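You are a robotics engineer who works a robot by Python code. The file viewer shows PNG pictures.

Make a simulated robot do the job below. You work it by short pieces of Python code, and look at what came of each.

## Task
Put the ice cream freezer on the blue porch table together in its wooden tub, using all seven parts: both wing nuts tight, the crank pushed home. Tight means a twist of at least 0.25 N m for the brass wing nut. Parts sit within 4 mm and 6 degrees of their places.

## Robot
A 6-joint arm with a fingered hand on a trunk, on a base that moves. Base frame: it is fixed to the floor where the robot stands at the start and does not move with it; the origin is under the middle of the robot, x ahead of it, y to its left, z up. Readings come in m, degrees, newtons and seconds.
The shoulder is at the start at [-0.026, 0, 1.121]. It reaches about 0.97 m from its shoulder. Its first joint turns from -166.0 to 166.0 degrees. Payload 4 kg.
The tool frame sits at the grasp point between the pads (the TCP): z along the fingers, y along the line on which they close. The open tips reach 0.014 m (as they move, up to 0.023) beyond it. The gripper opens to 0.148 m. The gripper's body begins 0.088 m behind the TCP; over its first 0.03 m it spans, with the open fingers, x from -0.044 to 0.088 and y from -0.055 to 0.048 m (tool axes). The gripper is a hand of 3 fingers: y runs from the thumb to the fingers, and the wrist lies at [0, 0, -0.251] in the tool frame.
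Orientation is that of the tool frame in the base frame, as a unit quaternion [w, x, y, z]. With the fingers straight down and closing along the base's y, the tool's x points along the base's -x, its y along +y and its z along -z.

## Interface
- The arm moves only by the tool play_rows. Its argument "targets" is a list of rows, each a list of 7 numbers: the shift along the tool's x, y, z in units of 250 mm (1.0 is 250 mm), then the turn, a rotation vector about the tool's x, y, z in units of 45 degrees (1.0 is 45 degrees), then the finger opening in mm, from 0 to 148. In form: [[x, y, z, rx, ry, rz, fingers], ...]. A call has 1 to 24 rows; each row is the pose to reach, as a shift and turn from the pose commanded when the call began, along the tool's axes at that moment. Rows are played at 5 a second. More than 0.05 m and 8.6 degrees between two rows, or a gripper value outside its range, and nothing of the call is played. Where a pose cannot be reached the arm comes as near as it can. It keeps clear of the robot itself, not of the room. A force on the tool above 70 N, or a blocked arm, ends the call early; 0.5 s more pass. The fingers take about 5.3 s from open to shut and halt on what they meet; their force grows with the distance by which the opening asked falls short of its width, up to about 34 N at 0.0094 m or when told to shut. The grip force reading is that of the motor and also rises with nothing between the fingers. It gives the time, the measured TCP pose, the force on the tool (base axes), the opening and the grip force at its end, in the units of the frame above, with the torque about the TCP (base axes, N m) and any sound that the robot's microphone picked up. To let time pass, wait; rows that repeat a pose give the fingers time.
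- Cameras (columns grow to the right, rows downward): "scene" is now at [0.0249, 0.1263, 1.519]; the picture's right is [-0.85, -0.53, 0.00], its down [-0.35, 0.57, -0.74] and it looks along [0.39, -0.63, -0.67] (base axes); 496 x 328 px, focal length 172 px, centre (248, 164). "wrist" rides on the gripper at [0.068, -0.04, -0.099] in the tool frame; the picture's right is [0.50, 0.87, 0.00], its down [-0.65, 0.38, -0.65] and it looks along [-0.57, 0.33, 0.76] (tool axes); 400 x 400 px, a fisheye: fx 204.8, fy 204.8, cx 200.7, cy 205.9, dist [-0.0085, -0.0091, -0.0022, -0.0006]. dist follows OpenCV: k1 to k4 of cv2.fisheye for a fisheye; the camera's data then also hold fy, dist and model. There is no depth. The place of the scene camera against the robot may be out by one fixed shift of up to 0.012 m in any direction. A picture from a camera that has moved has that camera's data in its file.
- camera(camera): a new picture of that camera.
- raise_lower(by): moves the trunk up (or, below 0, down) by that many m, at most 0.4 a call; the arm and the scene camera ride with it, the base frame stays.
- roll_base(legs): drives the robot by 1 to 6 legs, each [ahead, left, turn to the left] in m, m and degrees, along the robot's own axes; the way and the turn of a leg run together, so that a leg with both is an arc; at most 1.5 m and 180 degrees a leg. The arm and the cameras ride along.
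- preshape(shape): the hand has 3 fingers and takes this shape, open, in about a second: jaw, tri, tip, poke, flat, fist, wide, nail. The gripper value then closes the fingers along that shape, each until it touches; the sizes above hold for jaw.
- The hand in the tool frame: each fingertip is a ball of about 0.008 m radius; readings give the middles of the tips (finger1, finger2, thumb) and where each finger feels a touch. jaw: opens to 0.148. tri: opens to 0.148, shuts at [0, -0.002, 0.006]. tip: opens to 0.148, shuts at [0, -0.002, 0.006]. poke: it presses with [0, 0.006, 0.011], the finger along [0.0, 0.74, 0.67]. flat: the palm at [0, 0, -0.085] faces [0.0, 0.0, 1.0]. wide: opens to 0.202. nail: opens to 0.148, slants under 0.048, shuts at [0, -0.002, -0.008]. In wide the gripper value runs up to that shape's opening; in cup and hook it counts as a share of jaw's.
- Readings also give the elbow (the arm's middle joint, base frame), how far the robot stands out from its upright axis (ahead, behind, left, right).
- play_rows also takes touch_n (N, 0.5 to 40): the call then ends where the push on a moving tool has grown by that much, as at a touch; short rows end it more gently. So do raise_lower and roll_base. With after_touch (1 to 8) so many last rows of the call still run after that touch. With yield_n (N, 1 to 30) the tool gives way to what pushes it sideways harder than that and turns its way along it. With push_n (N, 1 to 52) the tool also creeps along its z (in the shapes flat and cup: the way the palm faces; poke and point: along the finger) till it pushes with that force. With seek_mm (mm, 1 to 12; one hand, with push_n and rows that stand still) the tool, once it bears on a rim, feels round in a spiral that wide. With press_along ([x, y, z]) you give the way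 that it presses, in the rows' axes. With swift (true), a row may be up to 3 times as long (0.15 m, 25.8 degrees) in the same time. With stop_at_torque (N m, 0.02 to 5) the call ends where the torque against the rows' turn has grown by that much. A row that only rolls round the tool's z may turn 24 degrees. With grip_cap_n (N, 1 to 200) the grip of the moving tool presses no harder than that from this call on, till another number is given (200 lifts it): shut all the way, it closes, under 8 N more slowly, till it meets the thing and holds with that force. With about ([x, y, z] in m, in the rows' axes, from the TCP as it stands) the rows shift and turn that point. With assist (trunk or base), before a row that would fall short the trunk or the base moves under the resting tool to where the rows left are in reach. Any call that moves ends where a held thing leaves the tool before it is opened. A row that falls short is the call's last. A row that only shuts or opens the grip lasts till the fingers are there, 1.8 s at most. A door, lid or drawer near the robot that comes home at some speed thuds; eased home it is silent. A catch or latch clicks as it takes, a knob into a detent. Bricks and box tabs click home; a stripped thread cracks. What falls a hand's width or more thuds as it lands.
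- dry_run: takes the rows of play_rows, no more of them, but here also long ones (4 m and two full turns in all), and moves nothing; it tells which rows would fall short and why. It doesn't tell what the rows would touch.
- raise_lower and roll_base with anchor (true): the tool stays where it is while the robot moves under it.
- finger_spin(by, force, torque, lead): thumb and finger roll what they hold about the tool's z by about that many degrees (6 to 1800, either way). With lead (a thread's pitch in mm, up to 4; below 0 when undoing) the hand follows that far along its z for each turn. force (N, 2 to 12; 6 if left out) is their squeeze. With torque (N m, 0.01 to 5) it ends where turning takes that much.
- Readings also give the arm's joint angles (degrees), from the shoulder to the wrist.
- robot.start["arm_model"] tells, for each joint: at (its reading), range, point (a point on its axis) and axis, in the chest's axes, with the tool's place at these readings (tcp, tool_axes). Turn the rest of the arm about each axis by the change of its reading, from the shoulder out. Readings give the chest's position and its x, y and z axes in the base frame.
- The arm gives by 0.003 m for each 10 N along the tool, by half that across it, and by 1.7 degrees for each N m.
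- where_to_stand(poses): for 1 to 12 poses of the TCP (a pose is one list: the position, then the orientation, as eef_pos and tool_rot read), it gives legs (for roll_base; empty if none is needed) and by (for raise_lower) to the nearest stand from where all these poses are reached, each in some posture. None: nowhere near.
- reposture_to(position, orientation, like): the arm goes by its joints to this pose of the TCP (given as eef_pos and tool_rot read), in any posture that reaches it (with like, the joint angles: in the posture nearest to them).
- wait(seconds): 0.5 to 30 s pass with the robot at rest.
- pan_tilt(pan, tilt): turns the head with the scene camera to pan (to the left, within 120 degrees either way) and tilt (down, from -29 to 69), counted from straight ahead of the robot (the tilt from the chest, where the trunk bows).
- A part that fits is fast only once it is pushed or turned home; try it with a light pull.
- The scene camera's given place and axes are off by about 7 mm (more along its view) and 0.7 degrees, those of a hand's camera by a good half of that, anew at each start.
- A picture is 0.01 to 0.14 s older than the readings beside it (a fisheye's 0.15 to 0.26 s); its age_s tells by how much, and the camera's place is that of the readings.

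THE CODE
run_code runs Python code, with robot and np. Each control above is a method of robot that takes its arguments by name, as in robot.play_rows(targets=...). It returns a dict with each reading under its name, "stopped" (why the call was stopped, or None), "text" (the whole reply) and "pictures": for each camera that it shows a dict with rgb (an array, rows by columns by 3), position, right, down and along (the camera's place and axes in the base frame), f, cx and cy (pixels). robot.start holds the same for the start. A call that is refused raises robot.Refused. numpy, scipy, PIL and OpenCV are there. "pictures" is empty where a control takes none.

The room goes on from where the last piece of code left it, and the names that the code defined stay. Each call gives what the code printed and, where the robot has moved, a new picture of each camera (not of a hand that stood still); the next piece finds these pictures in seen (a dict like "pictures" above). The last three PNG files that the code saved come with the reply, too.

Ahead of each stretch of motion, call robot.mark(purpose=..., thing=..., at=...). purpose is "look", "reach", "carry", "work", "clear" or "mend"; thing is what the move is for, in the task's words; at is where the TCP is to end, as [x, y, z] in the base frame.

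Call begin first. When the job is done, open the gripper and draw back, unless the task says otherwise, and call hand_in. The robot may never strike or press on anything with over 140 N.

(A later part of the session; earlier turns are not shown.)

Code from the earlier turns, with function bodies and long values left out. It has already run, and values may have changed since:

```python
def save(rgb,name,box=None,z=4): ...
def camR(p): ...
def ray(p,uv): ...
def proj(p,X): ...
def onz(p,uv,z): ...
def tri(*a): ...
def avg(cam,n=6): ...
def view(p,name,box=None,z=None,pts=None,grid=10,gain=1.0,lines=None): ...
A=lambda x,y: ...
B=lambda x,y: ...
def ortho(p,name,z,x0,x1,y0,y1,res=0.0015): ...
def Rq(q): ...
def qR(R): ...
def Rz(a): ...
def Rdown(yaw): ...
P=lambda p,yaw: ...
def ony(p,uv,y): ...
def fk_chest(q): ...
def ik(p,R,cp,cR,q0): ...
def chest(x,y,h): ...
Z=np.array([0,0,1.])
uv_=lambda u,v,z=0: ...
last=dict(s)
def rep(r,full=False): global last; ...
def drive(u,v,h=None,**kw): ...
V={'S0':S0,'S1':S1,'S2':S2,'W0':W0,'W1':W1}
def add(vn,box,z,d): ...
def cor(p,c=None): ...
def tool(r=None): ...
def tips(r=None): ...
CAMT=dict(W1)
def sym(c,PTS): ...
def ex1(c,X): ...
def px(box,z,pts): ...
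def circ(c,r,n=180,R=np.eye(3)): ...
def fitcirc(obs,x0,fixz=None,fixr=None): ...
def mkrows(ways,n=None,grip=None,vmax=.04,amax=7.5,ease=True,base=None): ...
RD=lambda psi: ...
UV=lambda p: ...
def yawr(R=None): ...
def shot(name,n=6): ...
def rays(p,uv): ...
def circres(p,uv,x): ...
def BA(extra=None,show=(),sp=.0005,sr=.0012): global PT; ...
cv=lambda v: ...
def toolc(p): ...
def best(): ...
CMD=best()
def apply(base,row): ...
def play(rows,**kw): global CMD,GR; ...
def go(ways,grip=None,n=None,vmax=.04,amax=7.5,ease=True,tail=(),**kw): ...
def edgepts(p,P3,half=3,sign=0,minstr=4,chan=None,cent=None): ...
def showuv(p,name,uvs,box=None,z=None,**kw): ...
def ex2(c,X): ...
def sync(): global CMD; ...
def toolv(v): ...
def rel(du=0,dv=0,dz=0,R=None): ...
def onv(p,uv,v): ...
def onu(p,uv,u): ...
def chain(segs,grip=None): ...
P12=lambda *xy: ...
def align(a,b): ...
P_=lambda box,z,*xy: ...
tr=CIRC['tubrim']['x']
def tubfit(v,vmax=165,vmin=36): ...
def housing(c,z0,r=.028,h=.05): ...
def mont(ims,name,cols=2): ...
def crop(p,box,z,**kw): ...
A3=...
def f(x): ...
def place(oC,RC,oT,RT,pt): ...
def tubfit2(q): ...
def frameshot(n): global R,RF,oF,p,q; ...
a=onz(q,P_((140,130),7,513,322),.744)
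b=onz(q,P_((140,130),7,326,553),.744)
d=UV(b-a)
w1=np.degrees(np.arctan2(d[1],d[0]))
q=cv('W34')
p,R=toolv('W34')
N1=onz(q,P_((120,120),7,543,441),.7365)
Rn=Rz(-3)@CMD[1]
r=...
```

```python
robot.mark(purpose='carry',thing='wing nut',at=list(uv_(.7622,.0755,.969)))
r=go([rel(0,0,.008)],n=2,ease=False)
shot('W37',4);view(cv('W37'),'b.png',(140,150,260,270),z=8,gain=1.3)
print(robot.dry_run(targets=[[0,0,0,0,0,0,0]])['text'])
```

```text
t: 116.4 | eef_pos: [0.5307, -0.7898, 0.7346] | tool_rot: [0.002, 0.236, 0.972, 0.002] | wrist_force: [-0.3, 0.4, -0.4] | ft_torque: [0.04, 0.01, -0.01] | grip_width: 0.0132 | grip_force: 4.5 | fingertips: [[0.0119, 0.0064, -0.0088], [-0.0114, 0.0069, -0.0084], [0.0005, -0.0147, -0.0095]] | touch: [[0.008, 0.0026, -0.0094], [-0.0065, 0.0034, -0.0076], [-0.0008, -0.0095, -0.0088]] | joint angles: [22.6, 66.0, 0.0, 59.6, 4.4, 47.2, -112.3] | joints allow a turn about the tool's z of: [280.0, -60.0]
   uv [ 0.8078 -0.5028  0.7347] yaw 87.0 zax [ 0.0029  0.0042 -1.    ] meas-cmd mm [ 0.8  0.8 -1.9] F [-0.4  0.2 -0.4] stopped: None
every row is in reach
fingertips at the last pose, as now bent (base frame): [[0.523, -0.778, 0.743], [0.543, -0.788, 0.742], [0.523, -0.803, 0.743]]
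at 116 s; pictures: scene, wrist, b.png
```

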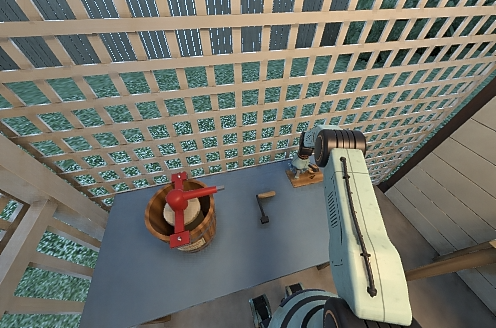

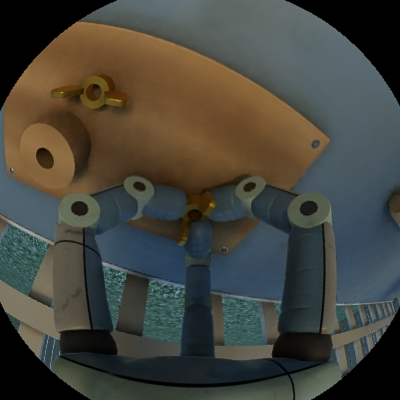

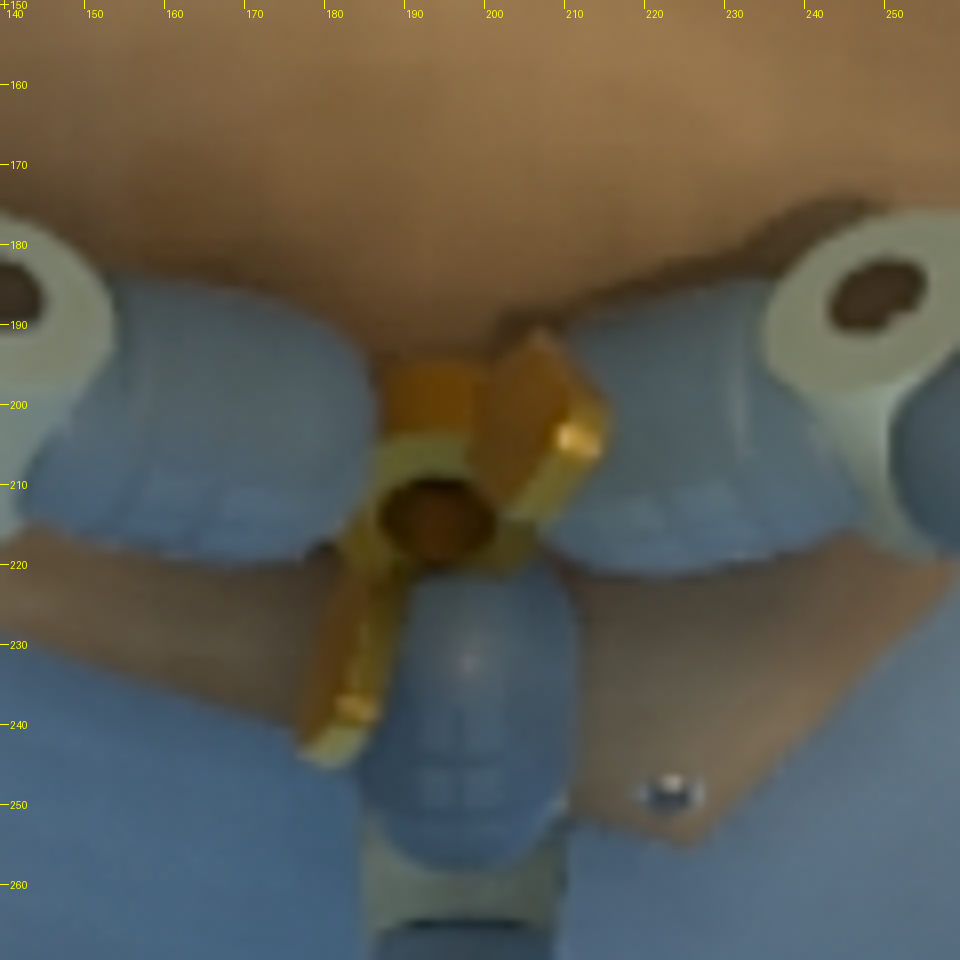

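```python
sync()
w=[(uv_(.806,-.495,.79),RD(90)),(uv_(.79,-.36,.93),RD(120)),(uv_(.772,-.14,1.005),RD(160)),(uv_(.763,.04,1.005),RD(188)),(uv_(.762,.0752,.987),RD(190))]
go(w)
shot('W38');q=cv('W38');p,R=toolv('W38');view(q,'a.png',z=3,grid=50,gain=1.3,pts=[PT['sft']]);view(q,'b.png',(140,140,260,260),z=8,gain=1.4,pts=[PT['sft']])
```

```text
t: 120.8 | eef_pos: [0.7261, -0.2424, 0.9845] | tool_rot: [-0.002, -0.612, 0.791, -0.001] | wrist_force: [0.0, 0.1, -0.5] | ft_torque: [0.0, -0.01, 0.02] | grip_width: 0.0132 | grip_force: 5.2 | fingertips: [[0.0124, 0.0063, -0.0074], [-0.0109, 0.0057, -0.0084], [-0.0001, -0.0169, -0.0089]] | touch: [[0.0075, 0.0018, -0.0078], [-0.0078, 0.003, -0.0079], [0.0006, -0.0107, -0.0077]] | joint angles: [-31.5, 42.9, 0.0, 63.1, -4.6, 67.5, -156.7] | joints allow a turn about the tool's z of: [330.0, -10.0]
   uv [0.7618 0.0765 0.9848] yaw -170.3 zax [-0.0012 -0.0034 -1.    ] meas-cmd mm [-0.2  1.3 -2.2] F [-0.   0.1 -0.5] stopped: None
at 121 s; pictures: scene, wrist, a.png, b.png
```

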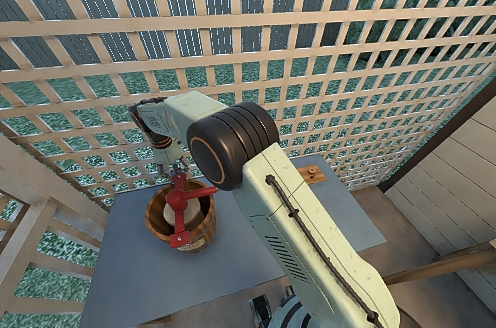

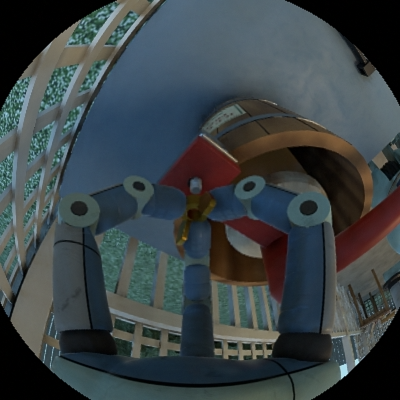

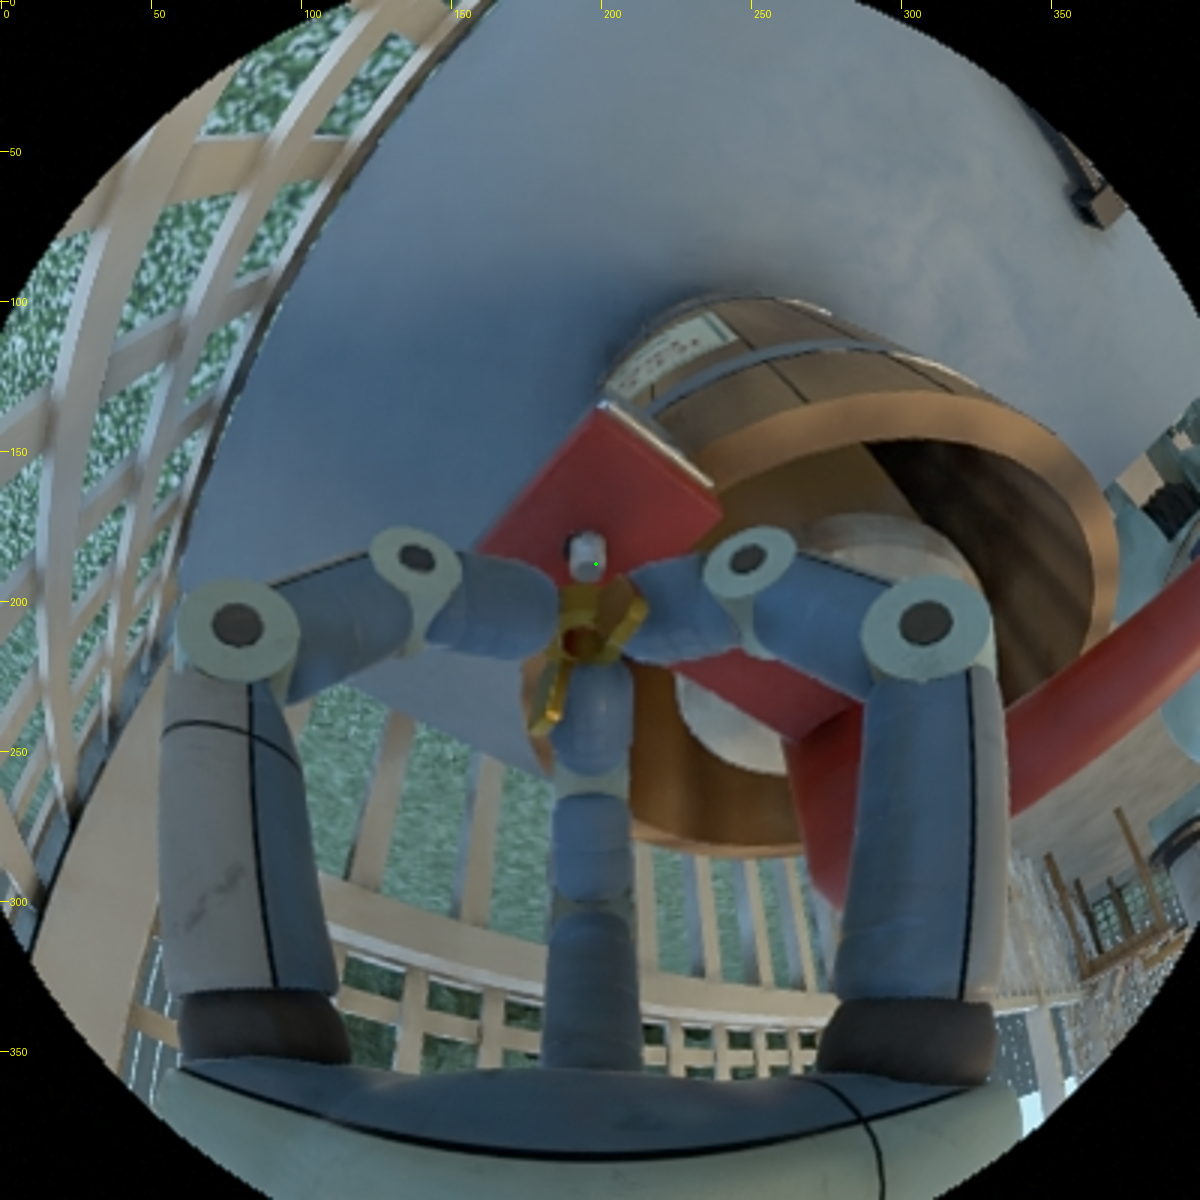

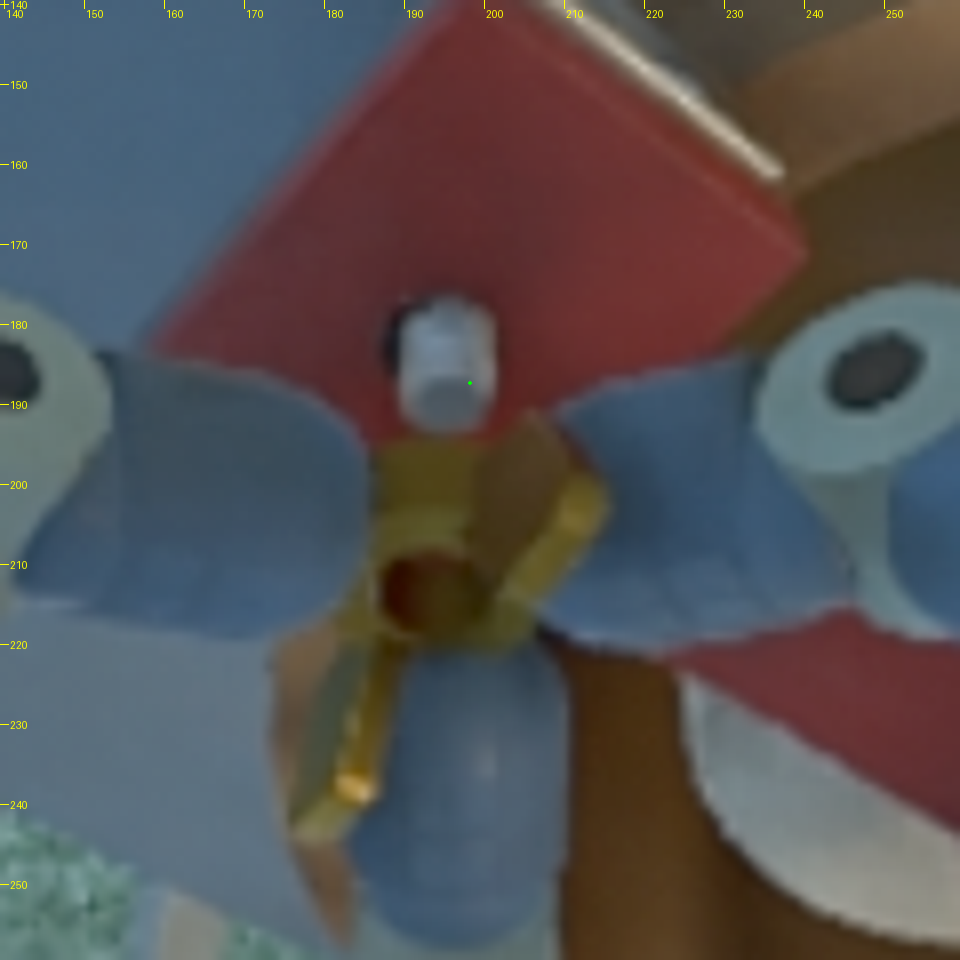

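```python
st=onz(q,P_((140,140),8,446,405),.9686);nu=onz(q,P_((140,140),8,433,592),p[2]+.0075);print(UV(st),UV(nu),UV(p),'nut in tool',R.T@(nu-p))
q6=cv('W36');p6,R6=toolv('W36');print('at grasp',R6.T@(onz(q6,P_((140,150),8,438,520),.7362)-p6),p6[2])
a=onz(q,P_((0,0),3,591,412),.9598);b=onz(q,P_((0,0),3,723,516),.9598);print(UV(a),UV(b))
x,e=fitcirc([(q,px((0,0),3,[(760,464),(820,446),(900,440),(980,458),(1040,497),(1075,555),(1085,620),(700,848),(780,845)]))],tr,fixr=tr[3]);print(UV(x[:3]),e)
```

```text
[0.762  0.0779 0.9686] [0.7631 0.0776 0.9926] [0.762  0.0765 0.9851] nut in tool [-0.0008 -0.0013 -0.0075]
at grasp [-0.0013 -0.0006 -0.0076] 0.728593849557143
[0.7833 0.0503 0.9598] [0.744  0.0507 0.9598]
[0.6456 0.0838 0.9456] 0.97
at 121 s; pictures: none, as the robot has not moved
```

```python
r=play(chain([([rel(-.001,-.0002,-.010)],dict(n=3,ease=False)),([rel(-.001,-.0002,-.021)],dict(n=10,ease=False))]),touch_n=2)
def nutshot(n,f='b.png',pts=None):
    global q,p,R
    shot(n);q=cv(n);p,R=toolv(n);print('tcp',UV(p));view(q,f,(140,150,260,270),z=8,gain=1.5,pts=pts)
nutshot('W39',pts=[st,st-Z*.0088])
```

```text
t: 123.7 | eef_pos: [0.7242, -0.2427, 0.9668] | tool_rot: [0.0, -0.613, 0.79, 0.0] | wrist_force: [0.4, 1.0, 0.7] | ft_torque: [-0.01, -0.01, 0.01] | grip_width: 0.0135 | grip_force: 5.2 | fingertips: [[0.0121, 0.0061, -0.009], [-0.0113, 0.005, -0.009], [-0.0001, -0.0169, -0.0089]] | touch: [[0.0087, 0.0026, -0.0088], [-0.0069, 0.0021, -0.0089], [0.0013, -0.0101, -0.0089]] | joint angles: [-31.3, 43.4, 0.0, 65.1, -4.5, 64.8, -156.7] | joints allow a turn about the tool's z of: [330.0, -10.0] | stopped in row 12: the force on the tool changed by as much as was asked; the commanded pose now lies on the row's line, as far along as the tool got
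   uv [0.7598 0.0756 0.9668] yaw -170.2 zax [-0.0003 -0.0002 -1.    ] meas-cmd mm [0. 0. 0.] F [-0.   1.1  0.7] stopped: stopped in row 12: the force on the tool changed by as much as was asked; the commanded pose now lies on the row's line, as far along as the tool got
tcp [0.7595 0.0757 0.9668]
at 124 s; pictures: scene, wrist, b.png
```

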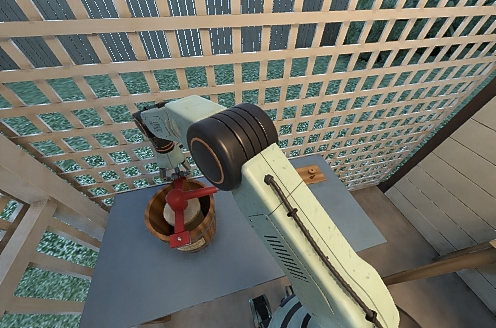

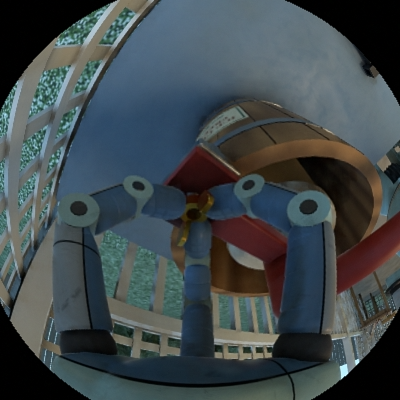

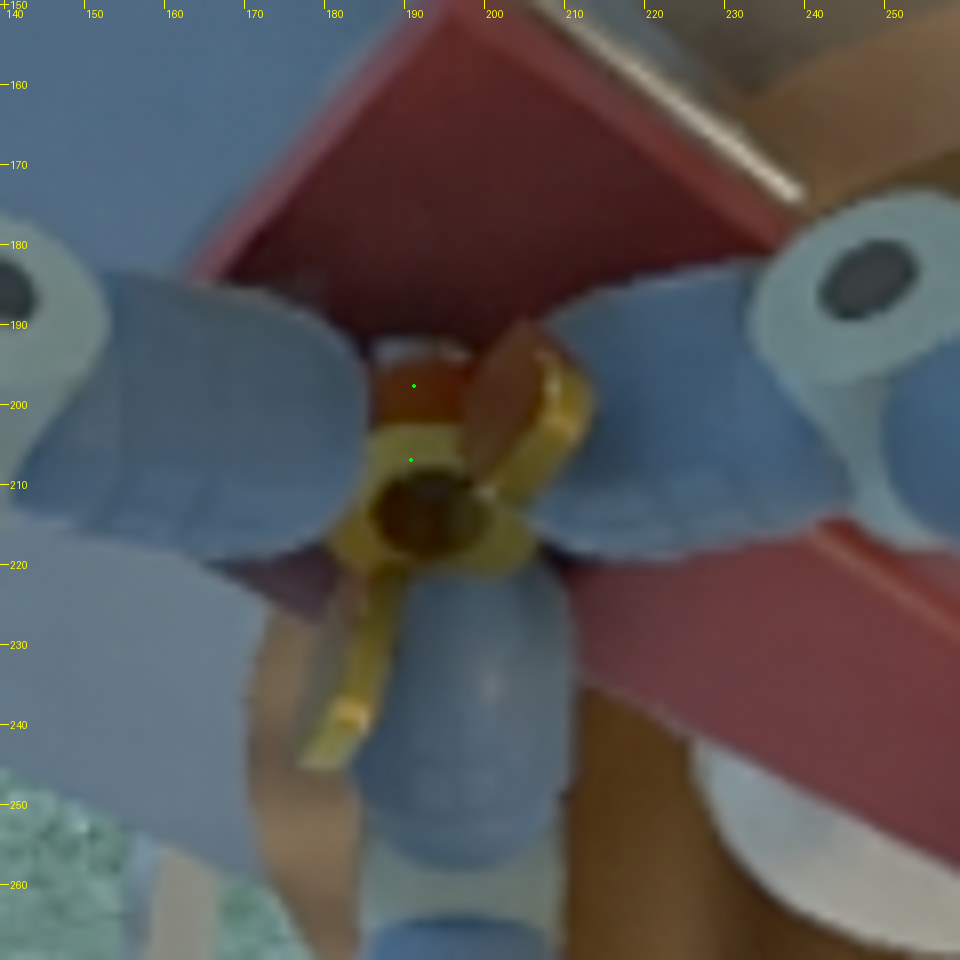

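```python
q3=cv('W23')
h0=onz(q3,A3[0],.728);h1=onz(q3,A3[5],.728);e1=(h1-h0)/np.linalg.norm(h1-h0);e2=np.cross(Z,e1);print(np.linalg.norm(h1-h0))
for z in (.730,.732,.734,.736):
    a=onz(q3,P_((50,0),7,527,352),z)-h0;b=onz(q3,P_((50,0),7,326,527),z)-h0;print(z,np.array([a@e1,a@e2,b@e1,b@e2]))
print(UV(tri((cv('W38'),P_((0,0),3,591,412)),(cv('W39'),(197.7,149.3)))[0]))
view(V['W39'],'a.png',(150,130,300,290),z=7,gain=1.5);view(V['W22'],'b.png',(210,180,280,240),z=12,gain=1.5)
```

```text
0.2447300812236202
0.73 [ 0.0192  0.011   0.0196 -0.013 ]
0.732 [ 0.0197  0.0115  0.0201 -0.0121]
0.734 [ 0.0202  0.012   0.0206 -0.0112]
0.736 [ 0.0207  0.0125  0.0211 -0.0103]
[0.786  0.0442 0.9759]
at 124 s; pictures: a.png, b.png
```

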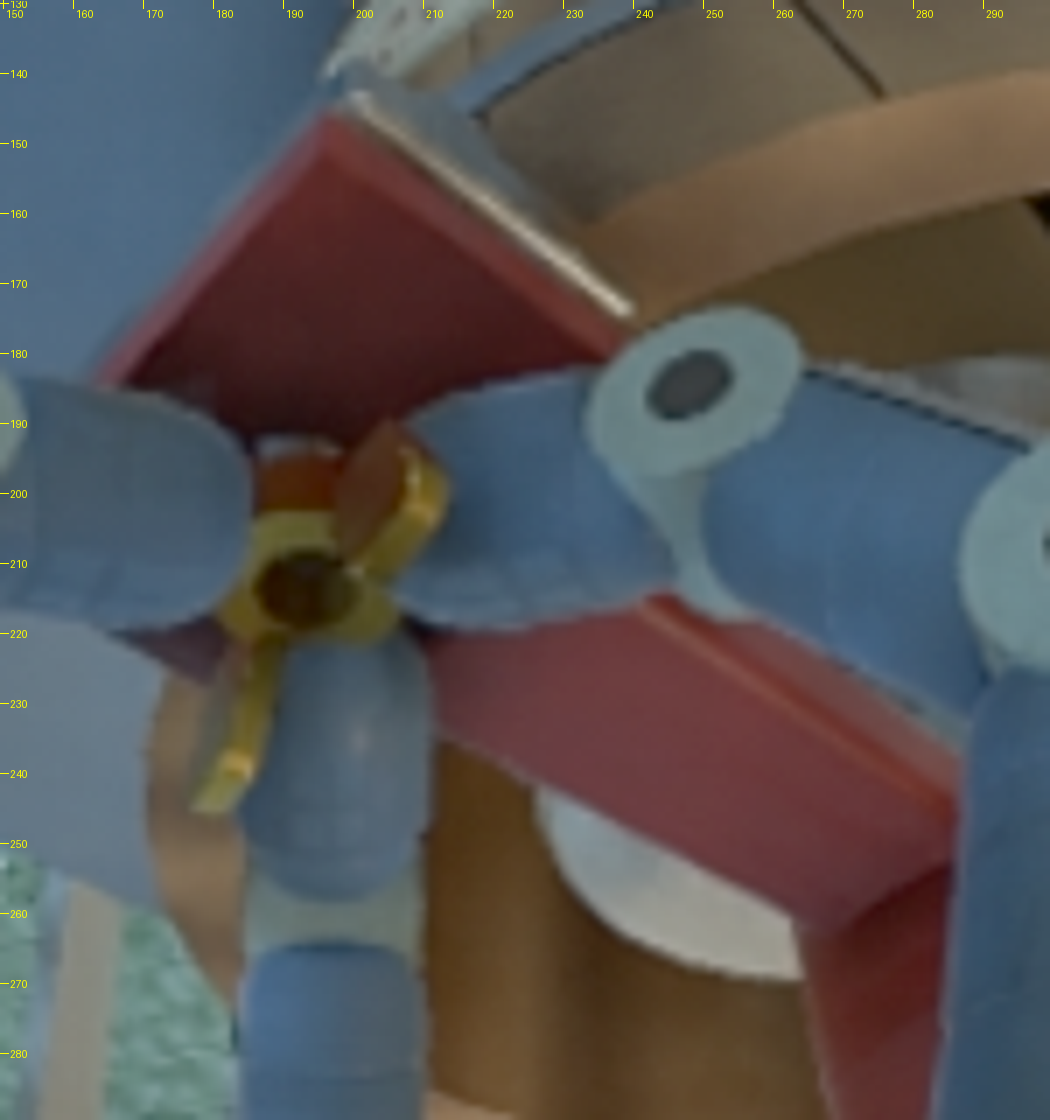

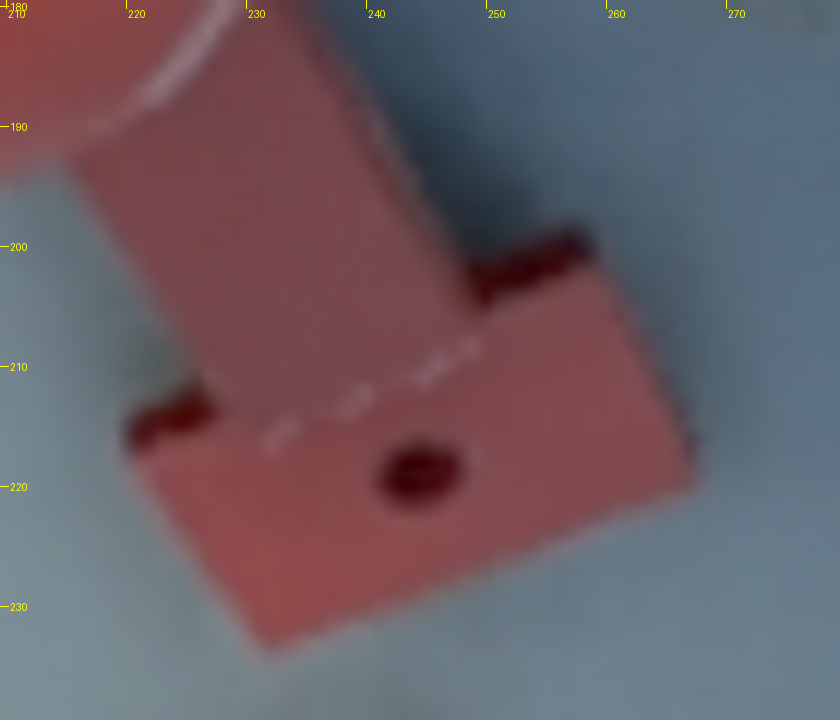

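```python
robot.mark(purpose='work',thing='wing nut',at=list(uv_(.76,.0757,.965)))
def turnrows(deg,g,step=20,dz=0,start=0):
    n=int(np.ceil(abs(deg)/step));return [[0,0,dz*(i+1)/n/.25,0,0,(start+deg*(i+1)/n)/45,g] for i in range(n)]
r=play(turnrows(300,0,17),push_n=3,about=[-.001,-.0012,0],stop_at_torque=.18)
nutshot('W40');view(q,'a.png',z=3,grid=50,gain=1.3,pts=[PT['sft']])
```

```text
t: 127.8 | eef_pos: [0.7236, -0.2451, 0.9639] | tool_rot: [0.003, 0.926, -0.378, 0.0] | wrist_force: [-1.7, 0.5, 2.0] | ft_torque: [0.0, 0.03, 0.09] | grip_width: 0.0133 | grip_force: 5.0 | fingertips: [[0.0107, 0.0062, -0.0086], [-0.0099, 0.0078, -0.0089], [-0.0001, -0.0169, -0.0089]] | touch: [[0.0058, 0.0007, -0.0097], [-0.0117, 0.0056, -0.0064], [-0.0008, -0.0104, -0.0083]] | joint angles: [-31.2, 43.9, 0.0, 64.8, -4.8, 64.8, 143.4] | joints allow a turn about the tool's z of: [30.0, -310.0]
   uv [0.7605 0.0732 0.9633] yaw -110.2 zax [-0.0005 -0.0059 -1.    ] meas-cmd mm [0. 0. 0.] F [-1.8 -0.2  2. ] stopped: None
tcp [0.7605 0.0734 0.9627]
at 128 s; pictures: scene, wrist, b.png, a.png
```

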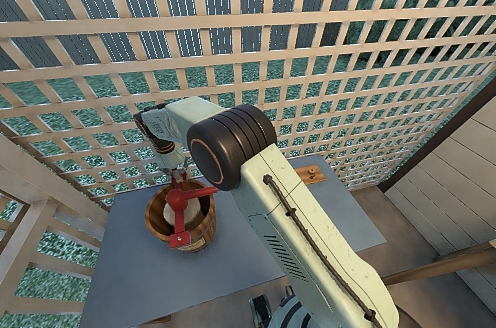

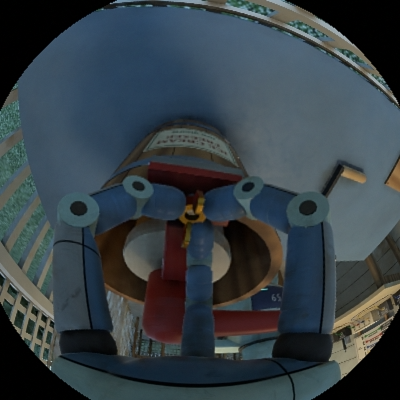

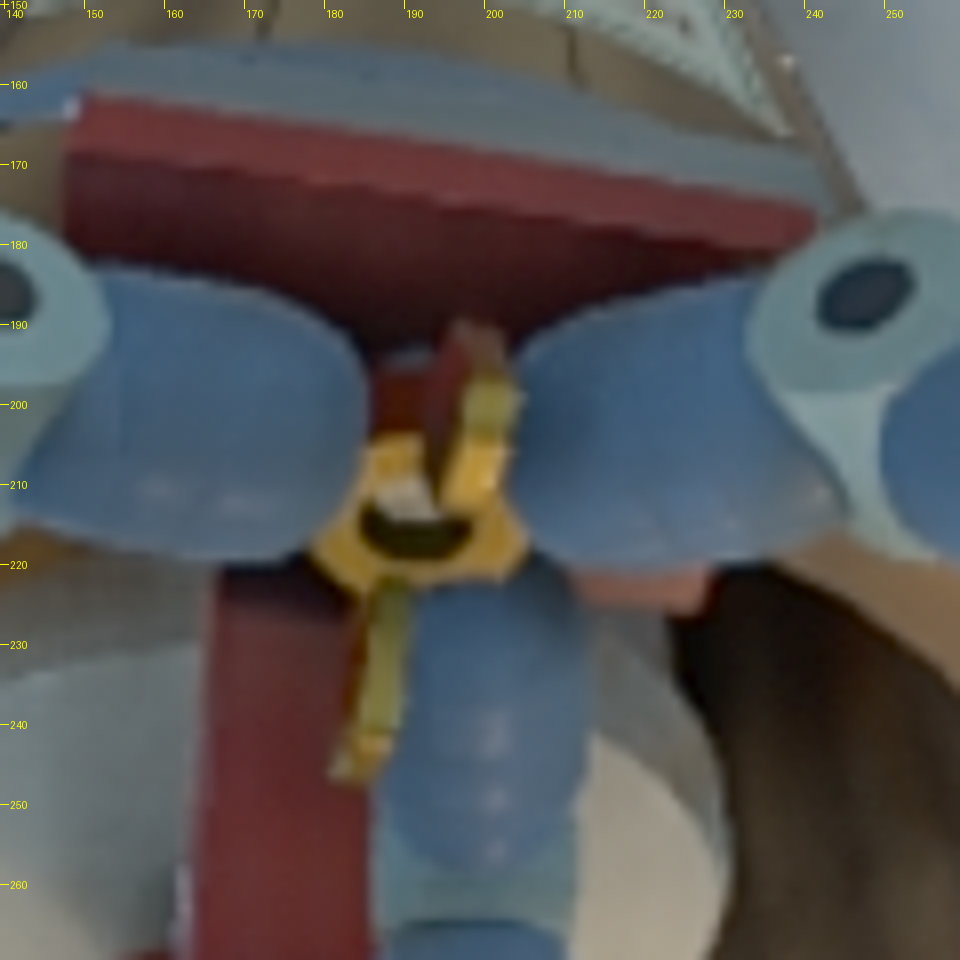

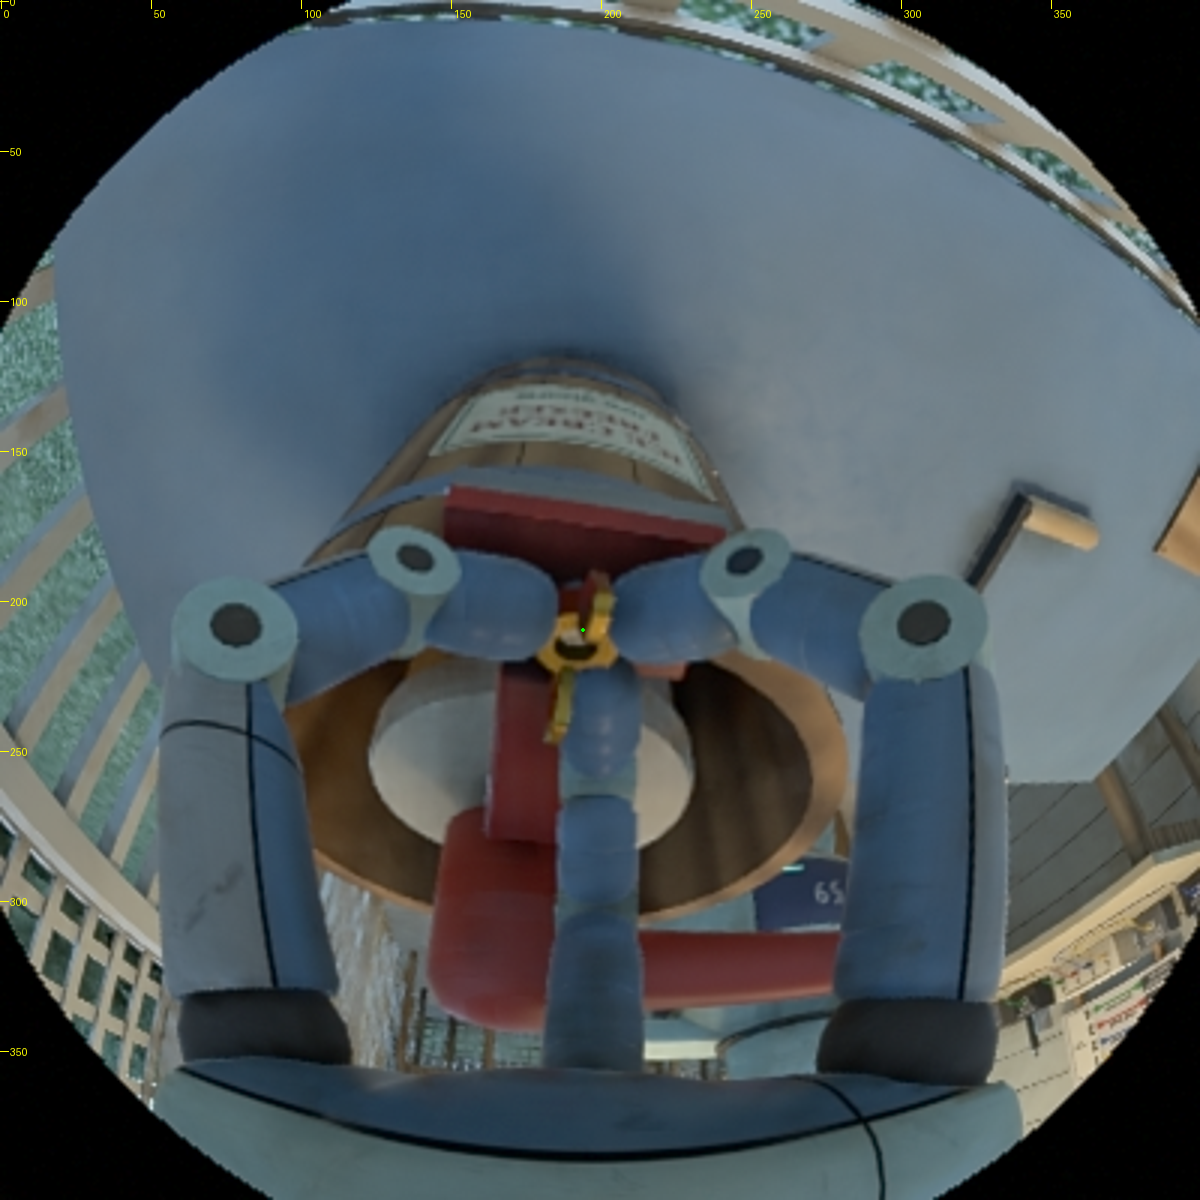

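```python
qt=cor(CAMT)
def onplane(p,uv,o_,n_):
    o,d=ray(p,uv); return o+d*((o_-o)@n_)/(d@n_)
for uv in [(79,208),(58,208),(55,207),(35,207),(65,208),(45,208)]: print(uv,onplane(qt,uv,np.array([.009,0,0]),np.array([1.,0,0])))
q5=cv('W35');p5,R5=toolv('W35');c5=onz(q5,P_((140,150),8,438,515),.736)
for xy in [(475,440),(480,380),(510,350),(545,345),(570,385),(560,430),(530,470),(497,500)]:
    X=onplane(q5,P_((140,150),8,*xy),c5-R5[:,1]*.0015,R5[:,1])-c5;print('near',round(X@R5[:,0],4),round(X[2]+.008,4))
for xy in [(340,575),(318,640),(303,720),(310,745),(338,700),(355,630),(378,565)]:
    X=onplane(q5,P_((140,150),8,*xy),c5-R5[:,1]*.0015,R5[:,1])-c5;print('far',round(X@R5[:,0],4),round(X[2]+.008,4))
view(V['W35'],'a.png',(30,150,230,270),z=5,gain=1.3)
q=cv('W40');
for z in (.970,.972): print(UV(onz(q,P_((140,150),8,415,520),z)))
a=onz(q,P_((140,150),8,492,410),.98);b=onz(q,P_((140,150),8,368,745),.98);d=UV(a-b);print(np.degrees(np.arctan2(d[1],d[0])))
print(UV(onz(q,P_((140,150),8,63,147),.9597)),UV(onz(q,P_((140,150),8,700,240),.9597)))
```

```text
(79, 208) [ 0.009  -0.0562 -0.0427]
(58, 208) [ 0.009  -0.0638 -0.047 ]
(55, 207) [ 0.009  -0.0651 -0.0471]
(35, 207) [ 0.009  -0.0724 -0.0512]
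(65, 208) [ 0.009  -0.0613 -0.0455]
(45, 208) [ 0.009  -0.0685 -0.0496]
near 0.0081 0.0087
near 0.0088 0.0029
near 0.013 0.0041
near 0.0175 0.0085
near 0.02 0.0155
near 0.0186 0.0183
near 0.015 0.0185
near 0.011 0.0174
far -0.0137 0.0032
far -0.0171 0.0075
far -0.0187 0.0145
far -0.0168 0.0183
far -0.0122 0.0173
far -0.01 0.012
far -0.0066 0.0082
[0.759 0.076 0.97 ]
[0.7609 0.0763 0.972 ]
-6.298290292988423
[0.7808 0.1042 0.9597] [0.7798 0.0586 0.9597]
at 128 s; pictures: a.png
```

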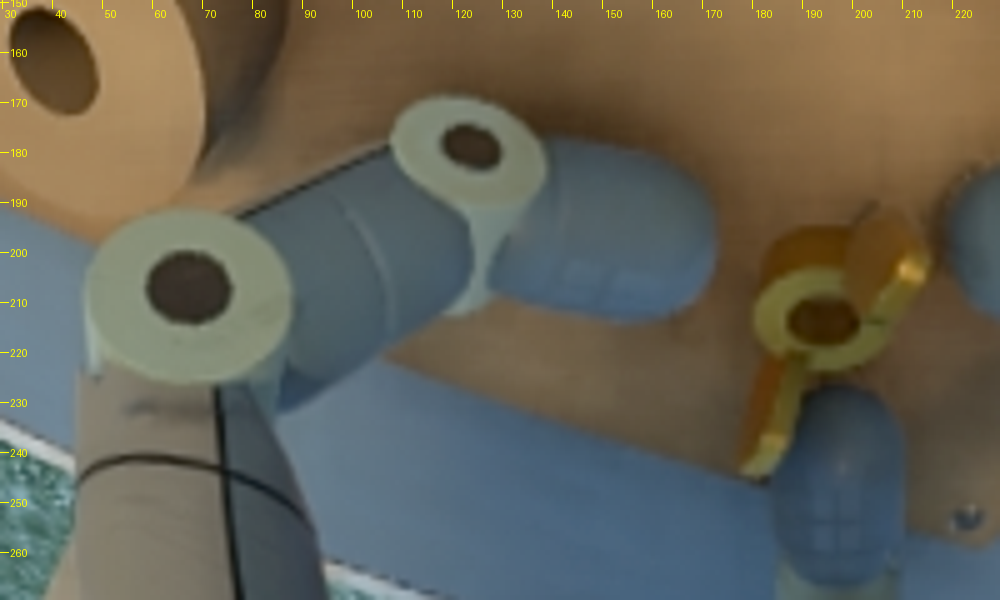

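```python
def prow(pos,turn,g): return [float(v) for v in np.r_[CMD[1].T@(pos-CMD[0])/.25,0,0,turn/45,g]]
dirh=lambda h:uv_(np.cos(np.radians(h)),np.sin(np.radians(h)))
OFF=.0095;GO=22
def plan_back(w,gap=48,jmin=-168):
    """turn (negative) and heading of the idle finger for the next stroke"""
    psi=yawr(best()[1]);j7=last['joint angles'][6]
    top=psi+(j7-jmin);t=w+gap-90;psi2=t+60*np.floor((top-t)/60)
    phi=[f for f in(psi2+180,psi2+60,psi2-60) if abs((f-t+90)%180-90)<1][0]
    return psi-psi2,phi
def backrows(S,w,zup,gap=48):
    turn,phi=plan_back(w,gap);p0=CMD[0].copy();p1=S+OFF*dirh(phi)+Z*zup;pa=np.r_[p0[:2],zup]
    rows=[prow(p0+(pa-p0)*.6,-3,GO),prow(pa,-6,GO)]
    n=int(np.ceil((abs(turn)-6)/23.5))
    rows+=[prow(pa+(p1-pa)*(i+1)/n,-6+(turn+6)*(i+1)/n,GO) for i in range(n)]
    return rows,phi,turn,p1
SF=uv_(.761,.0765)
rows,phi,turn,p1=backrows(SF,-6,.988);print(phi,turn)
r=play([prow(CMD[0],0,GO)]+rows,grip_cap_n=30)
nutshot('W41',pts=[SF+Z*.972,SF+Z*.9597])
view(q,'a.png',(130,110,270,250),z=8,gain=1.5,pts=[SF+Z*.972,SF+Z*.9597])
```

```text
132.0 -302.21287703564616
t: 132.1 | eef_pos: [0.7252, -0.2328, 0.9857] | tool_rot: [-0.003, -0.63, 0.776, 0.0] | wrist_force: [0.2, -0.7, 0.6] | ft_torque: [-0.02, -0.01, -0.02] | grip_width: 0.0217 | grip_force: 0.1 | fingertips: [[0.016, 0.0091, -0.0077], [-0.0162, 0.011, -0.0081], [0.0001, -0.0197, -0.0078]] | joint angles: [-32.4, 42.8, 0.0, 63.0, -4.6, 67.8, -158.4] | joints allow a turn about the tool's z of: [330.0, -10.0]
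   uv [0.7565 0.085  0.9866] yaw -167.6 zax [-0.0028 -0.0037 -1.    ] meas-cmd mm [ 1.9  1.5 -1.4] F [ 0.5 -0.6  0.6] stopped: None
tcp [0.7562 0.0851 0.9874]
at 132 s; pictures: scene, wrist, b.png, a.png
```

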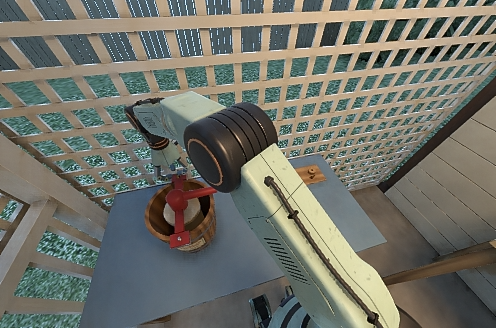

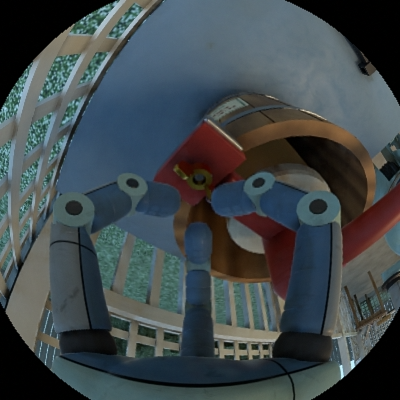

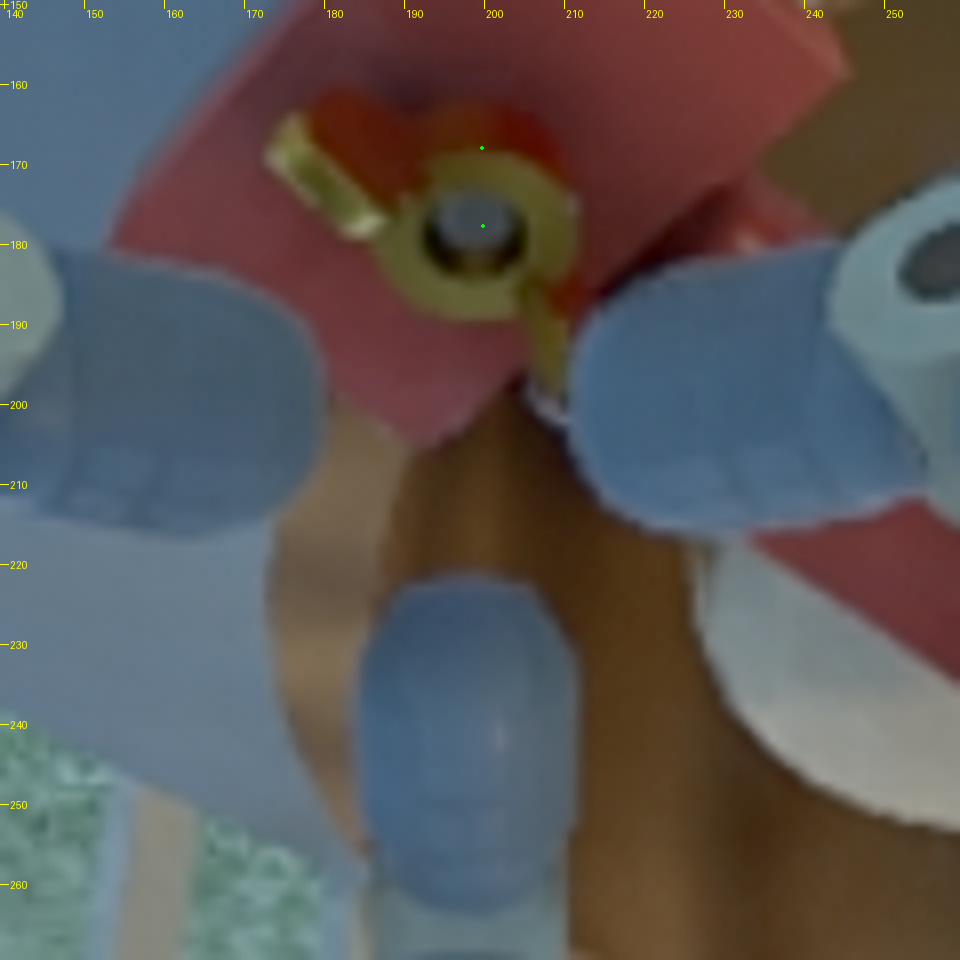

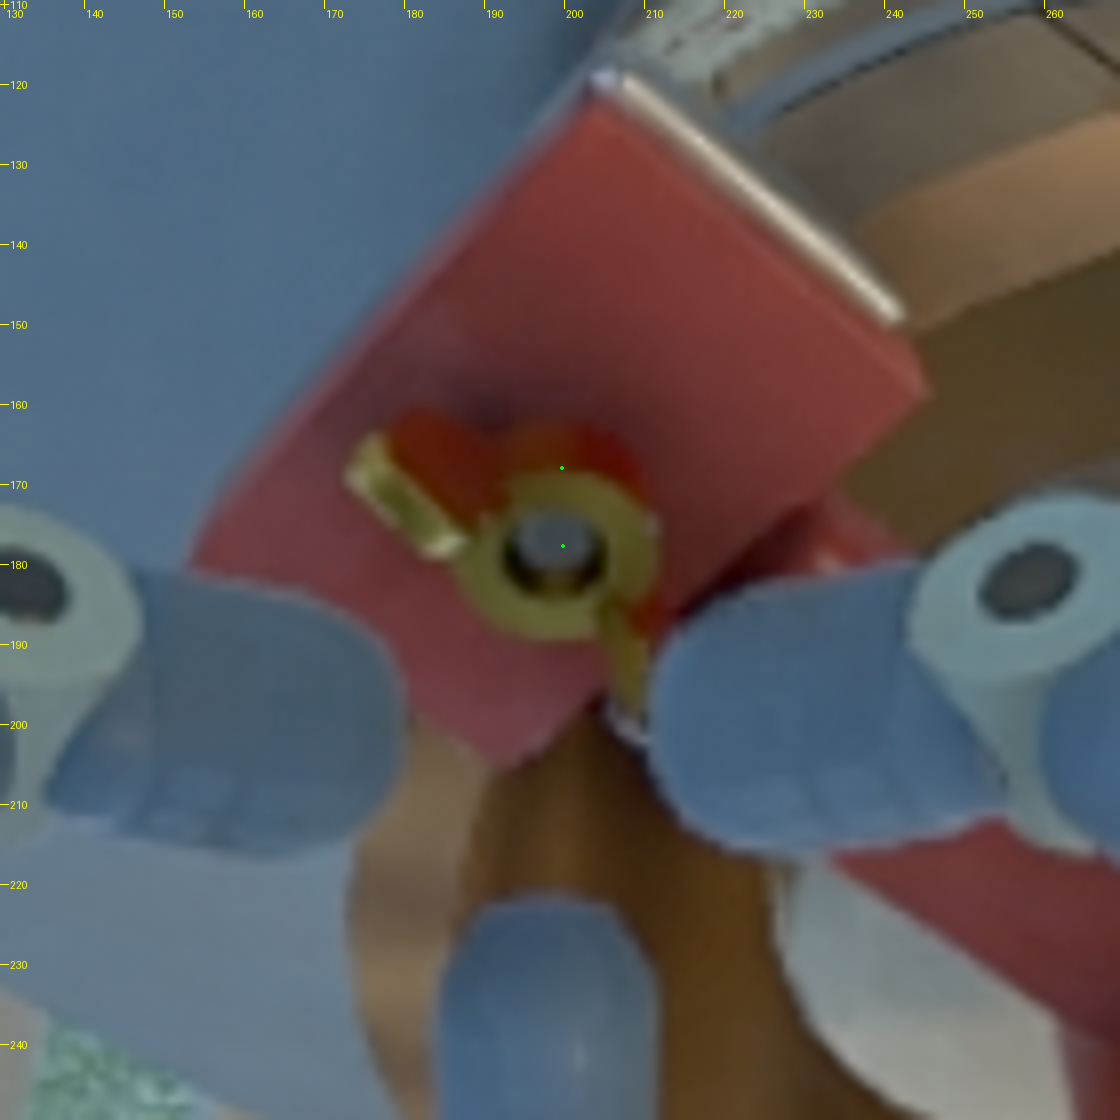

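```python
Sv=onz(q,P_((130,110),8,555,555),.972);print(UV(Sv),'in tool',R.T@(Sv-p))
def abt(phi):
    a=best()[1].T@(-OFF*dirh(phi));return [float(a[0]),float(a[1]),0.]
def stroke(phi,dxy,zdown,deg=None,step=15,tq=.1,dz=0):
    deg=deg or 169-last['joint angles'][6];a=abt(phi);d=CMD[1].T@(dxy+Z*(zdown-best()[0][2]))/.25
    n=int(np.ceil(deg/step));rows=[[d[0],d[1],d[2]*.6,0,0,0,GO],[d[0],d[1],d[2],0,0,0,GO]]+[[d[0],d[1],d[2]+dz/.25*(i+1)/n,0,0,deg*(i+1)/n/45,GO] for i in range(n)]
    return playa([[float(v) for v in r_] for r_ in rows],a,stop_at_torque=tq,touch_n=12)
def playa(rows,a,**kw):
    global CMD
    c0=CMD;r=play(rows,about=a,**kw)
    if not r['stopped']:
        pa,Ra=apply((c0[0]+c0[1]@np.array(a),c0[1]),rows[-1]);CMD=(pa-Ra@np.array(a),Ra)
    return r
dxy=Sv+OFF*dirh(phi)-p;dxy[2]=0;print(UV(dxy))
r=stroke(phi,dxy,.967,dz=.0005)
nutshot('W42',pts=[SF+Z*.971])
```

```text
[0.7608 0.0776 0.972 ] in tool [ 0.0083 -0.003   0.0155]
[-0.0017 -0.0005  0.    ]
Traceback (most recent call last):
  File "code65", line 16, in <module>
    r=stroke(phi,dxy,.967,dz=.0005)
  File "code65", line 8, in stroke
    return playa([[float(v) for v in r_] for r_ in rows],a,stop_at_torque=tq,touch_n=12)
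  File "code65", line 11, in playa
    c0=CMD;r=play(rows,about=a,**kw)
             ~~~~^^^^^^^^^^^^^^^^^^^
  File "code13", line 14, in play
    r=rep(robot.play_rows(targets=rows,**kw)); GR=rows[-1][6]; b=best()
          ~~~~~~~~~~~~~~~^^^^^^^^^^^^^^^^^^^
Refused: row 3 steps farther than a row can; nothing moved
at 132 s; pictures: scene, wrist
```

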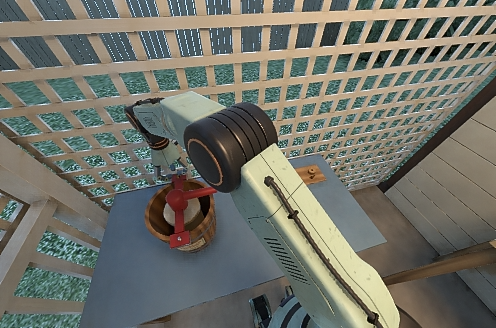

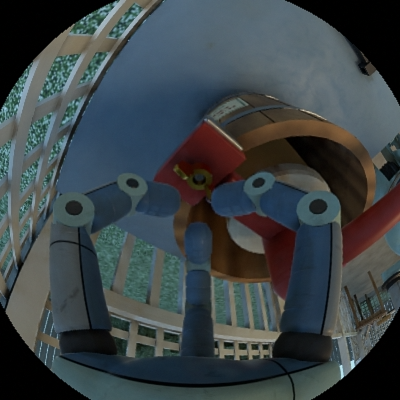

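```python
def down(dxy,zdown):
    d=dxy+Z*(zdown-best()[0][2]);p0=CMD[0].copy()
    return play([prow(p0+dxy+(d-dxy)*.4,0,GO),prow(p0+dxy+(d-dxy)*.75,0,GO),prow(p0+d,0,GO)],touch_n=4)
def spin(phi,deg=None,tq=.1):
    deg=deg or 169-last['joint angles'][6];a=abt(phi)
    global ABT;ABT=a
    while deg>1:
        for step in STEPS[:]:
            n=min(24,int(np.ceil(deg/step)));dd=min(deg,n*step)
            try: r=playa([[0,0,0,0,0,dd*(i+1)/n/45,GO] for i in range(n)],a,stop_at_torque=tq);break
            except robot.Refused as e: print(step,e);STEPS.remove(step)
        else: raise RuntimeError
        deg-=dd
        if r['stopped']:break
    return r
STEPS=[15,11.5,8.5]
r=down(dxy,.967)
if not r['stopped']: r=spin(phi)
nutshot('W42',pts=[SF+Z*.971])
```

```text
t: 133.3 | eef_pos: [0.7228, -0.2327, 0.9683] | tool_rot: [-0.002, -0.629, 0.777, 0.0] | wrist_force: [-1.1, 0.0, 1.1] | ft_torque: [0.0, -0.03, -0.01] | grip_width: 0.0217 | grip_force: 0.1 | fingertips: [[0.016, 0.0091, -0.0077], [-0.0162, 0.011, -0.0081], [0.0001, -0.0197, -0.0078]] | joint angles: [-32.3, 43.7, 0.0, 64.8, -4.7, 65.2, -158.0] | joints allow a turn about the tool's z of: [330.0, -10.0]
   uv [0.755  0.0833 0.9678] yaw -167.9 zax [-0.0024 -0.0035 -1.    ] meas-cmd mm [ 2.1  0.3 -0.6] F [-1.  -0.5  1.1] stopped: None
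15 row 1 steps farther than a row can; nothing moved
t: 138.6 | eef_pos: [0.7176, -0.2432, 0.9677] | tool_rot: [0.0, 0.988, -0.155, -0.002] | wrist_force: [1.2, -0.1, 0.3] | ft_torque: [-0.01, 0.06, 0.07] | grip_width: 0.0231 | grip_force: 0.1 | fingertips: [[0.0175, 0.0089, -0.0082], [-0.0162, 0.011, -0.0081], [0.0003, -0.0187, -0.0097]] | touch: [[0.0095, 0.009, -0.0075], -, [0.0074, -0.0214, -0.0086]] | joint angles: [-31.3, 42.1, 0.0, 67.6, -4.4, 63.8, 116.8] | joints allow a turn about the tool's z of: [50.0, -290.0]
   uv [0.7532 0.0707 0.9676] yaw -83.6 zax [-0.0042 -0.0003 -1.    ] meas-cmd mm [  0.3 -12.3  -0.8] F [1.1 0.4 0.3] stopped: None
t: 140.1 | eef_pos: [0.7183, -0.2371, 0.9671] | tool_rot: [0.001, 0.824, -0.567, 0.002] | wrist_force: [0.1, 0.2, 0.2] | ft_torque: [-0.02, -0.02, 0.05] | grip_width: 0.0232 | grip_force: 0.0 | fingertips: [[0.0155, 0.0101, -0.0081], [-0.0162, 0.011, -0.0081], [-0.0004, -0.0198, -0.0088]] | touch: [[0.0098, 0.0092, -0.0083], -, [0.0072, -0.0215, -0.0095]] | joint angles: [-32.1, 42.6, 0.0, 66.9, -4.9, 64.0, 169.1] | joints allow a turn about the tool's z of: [0.0, -340.0]
   uv [0.7515 0.0781 0.967 ] yaw -134.9 zax [ 0.0025 -0.0028 -1.    ] meas-cmd mm [-0.1  7.6 -1.5] F [0.  0.2 0.2] stopped: None
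tcp [0.7506 0.078  0.9669]
at 140 s; pictures: scene, wrist, b.png
```

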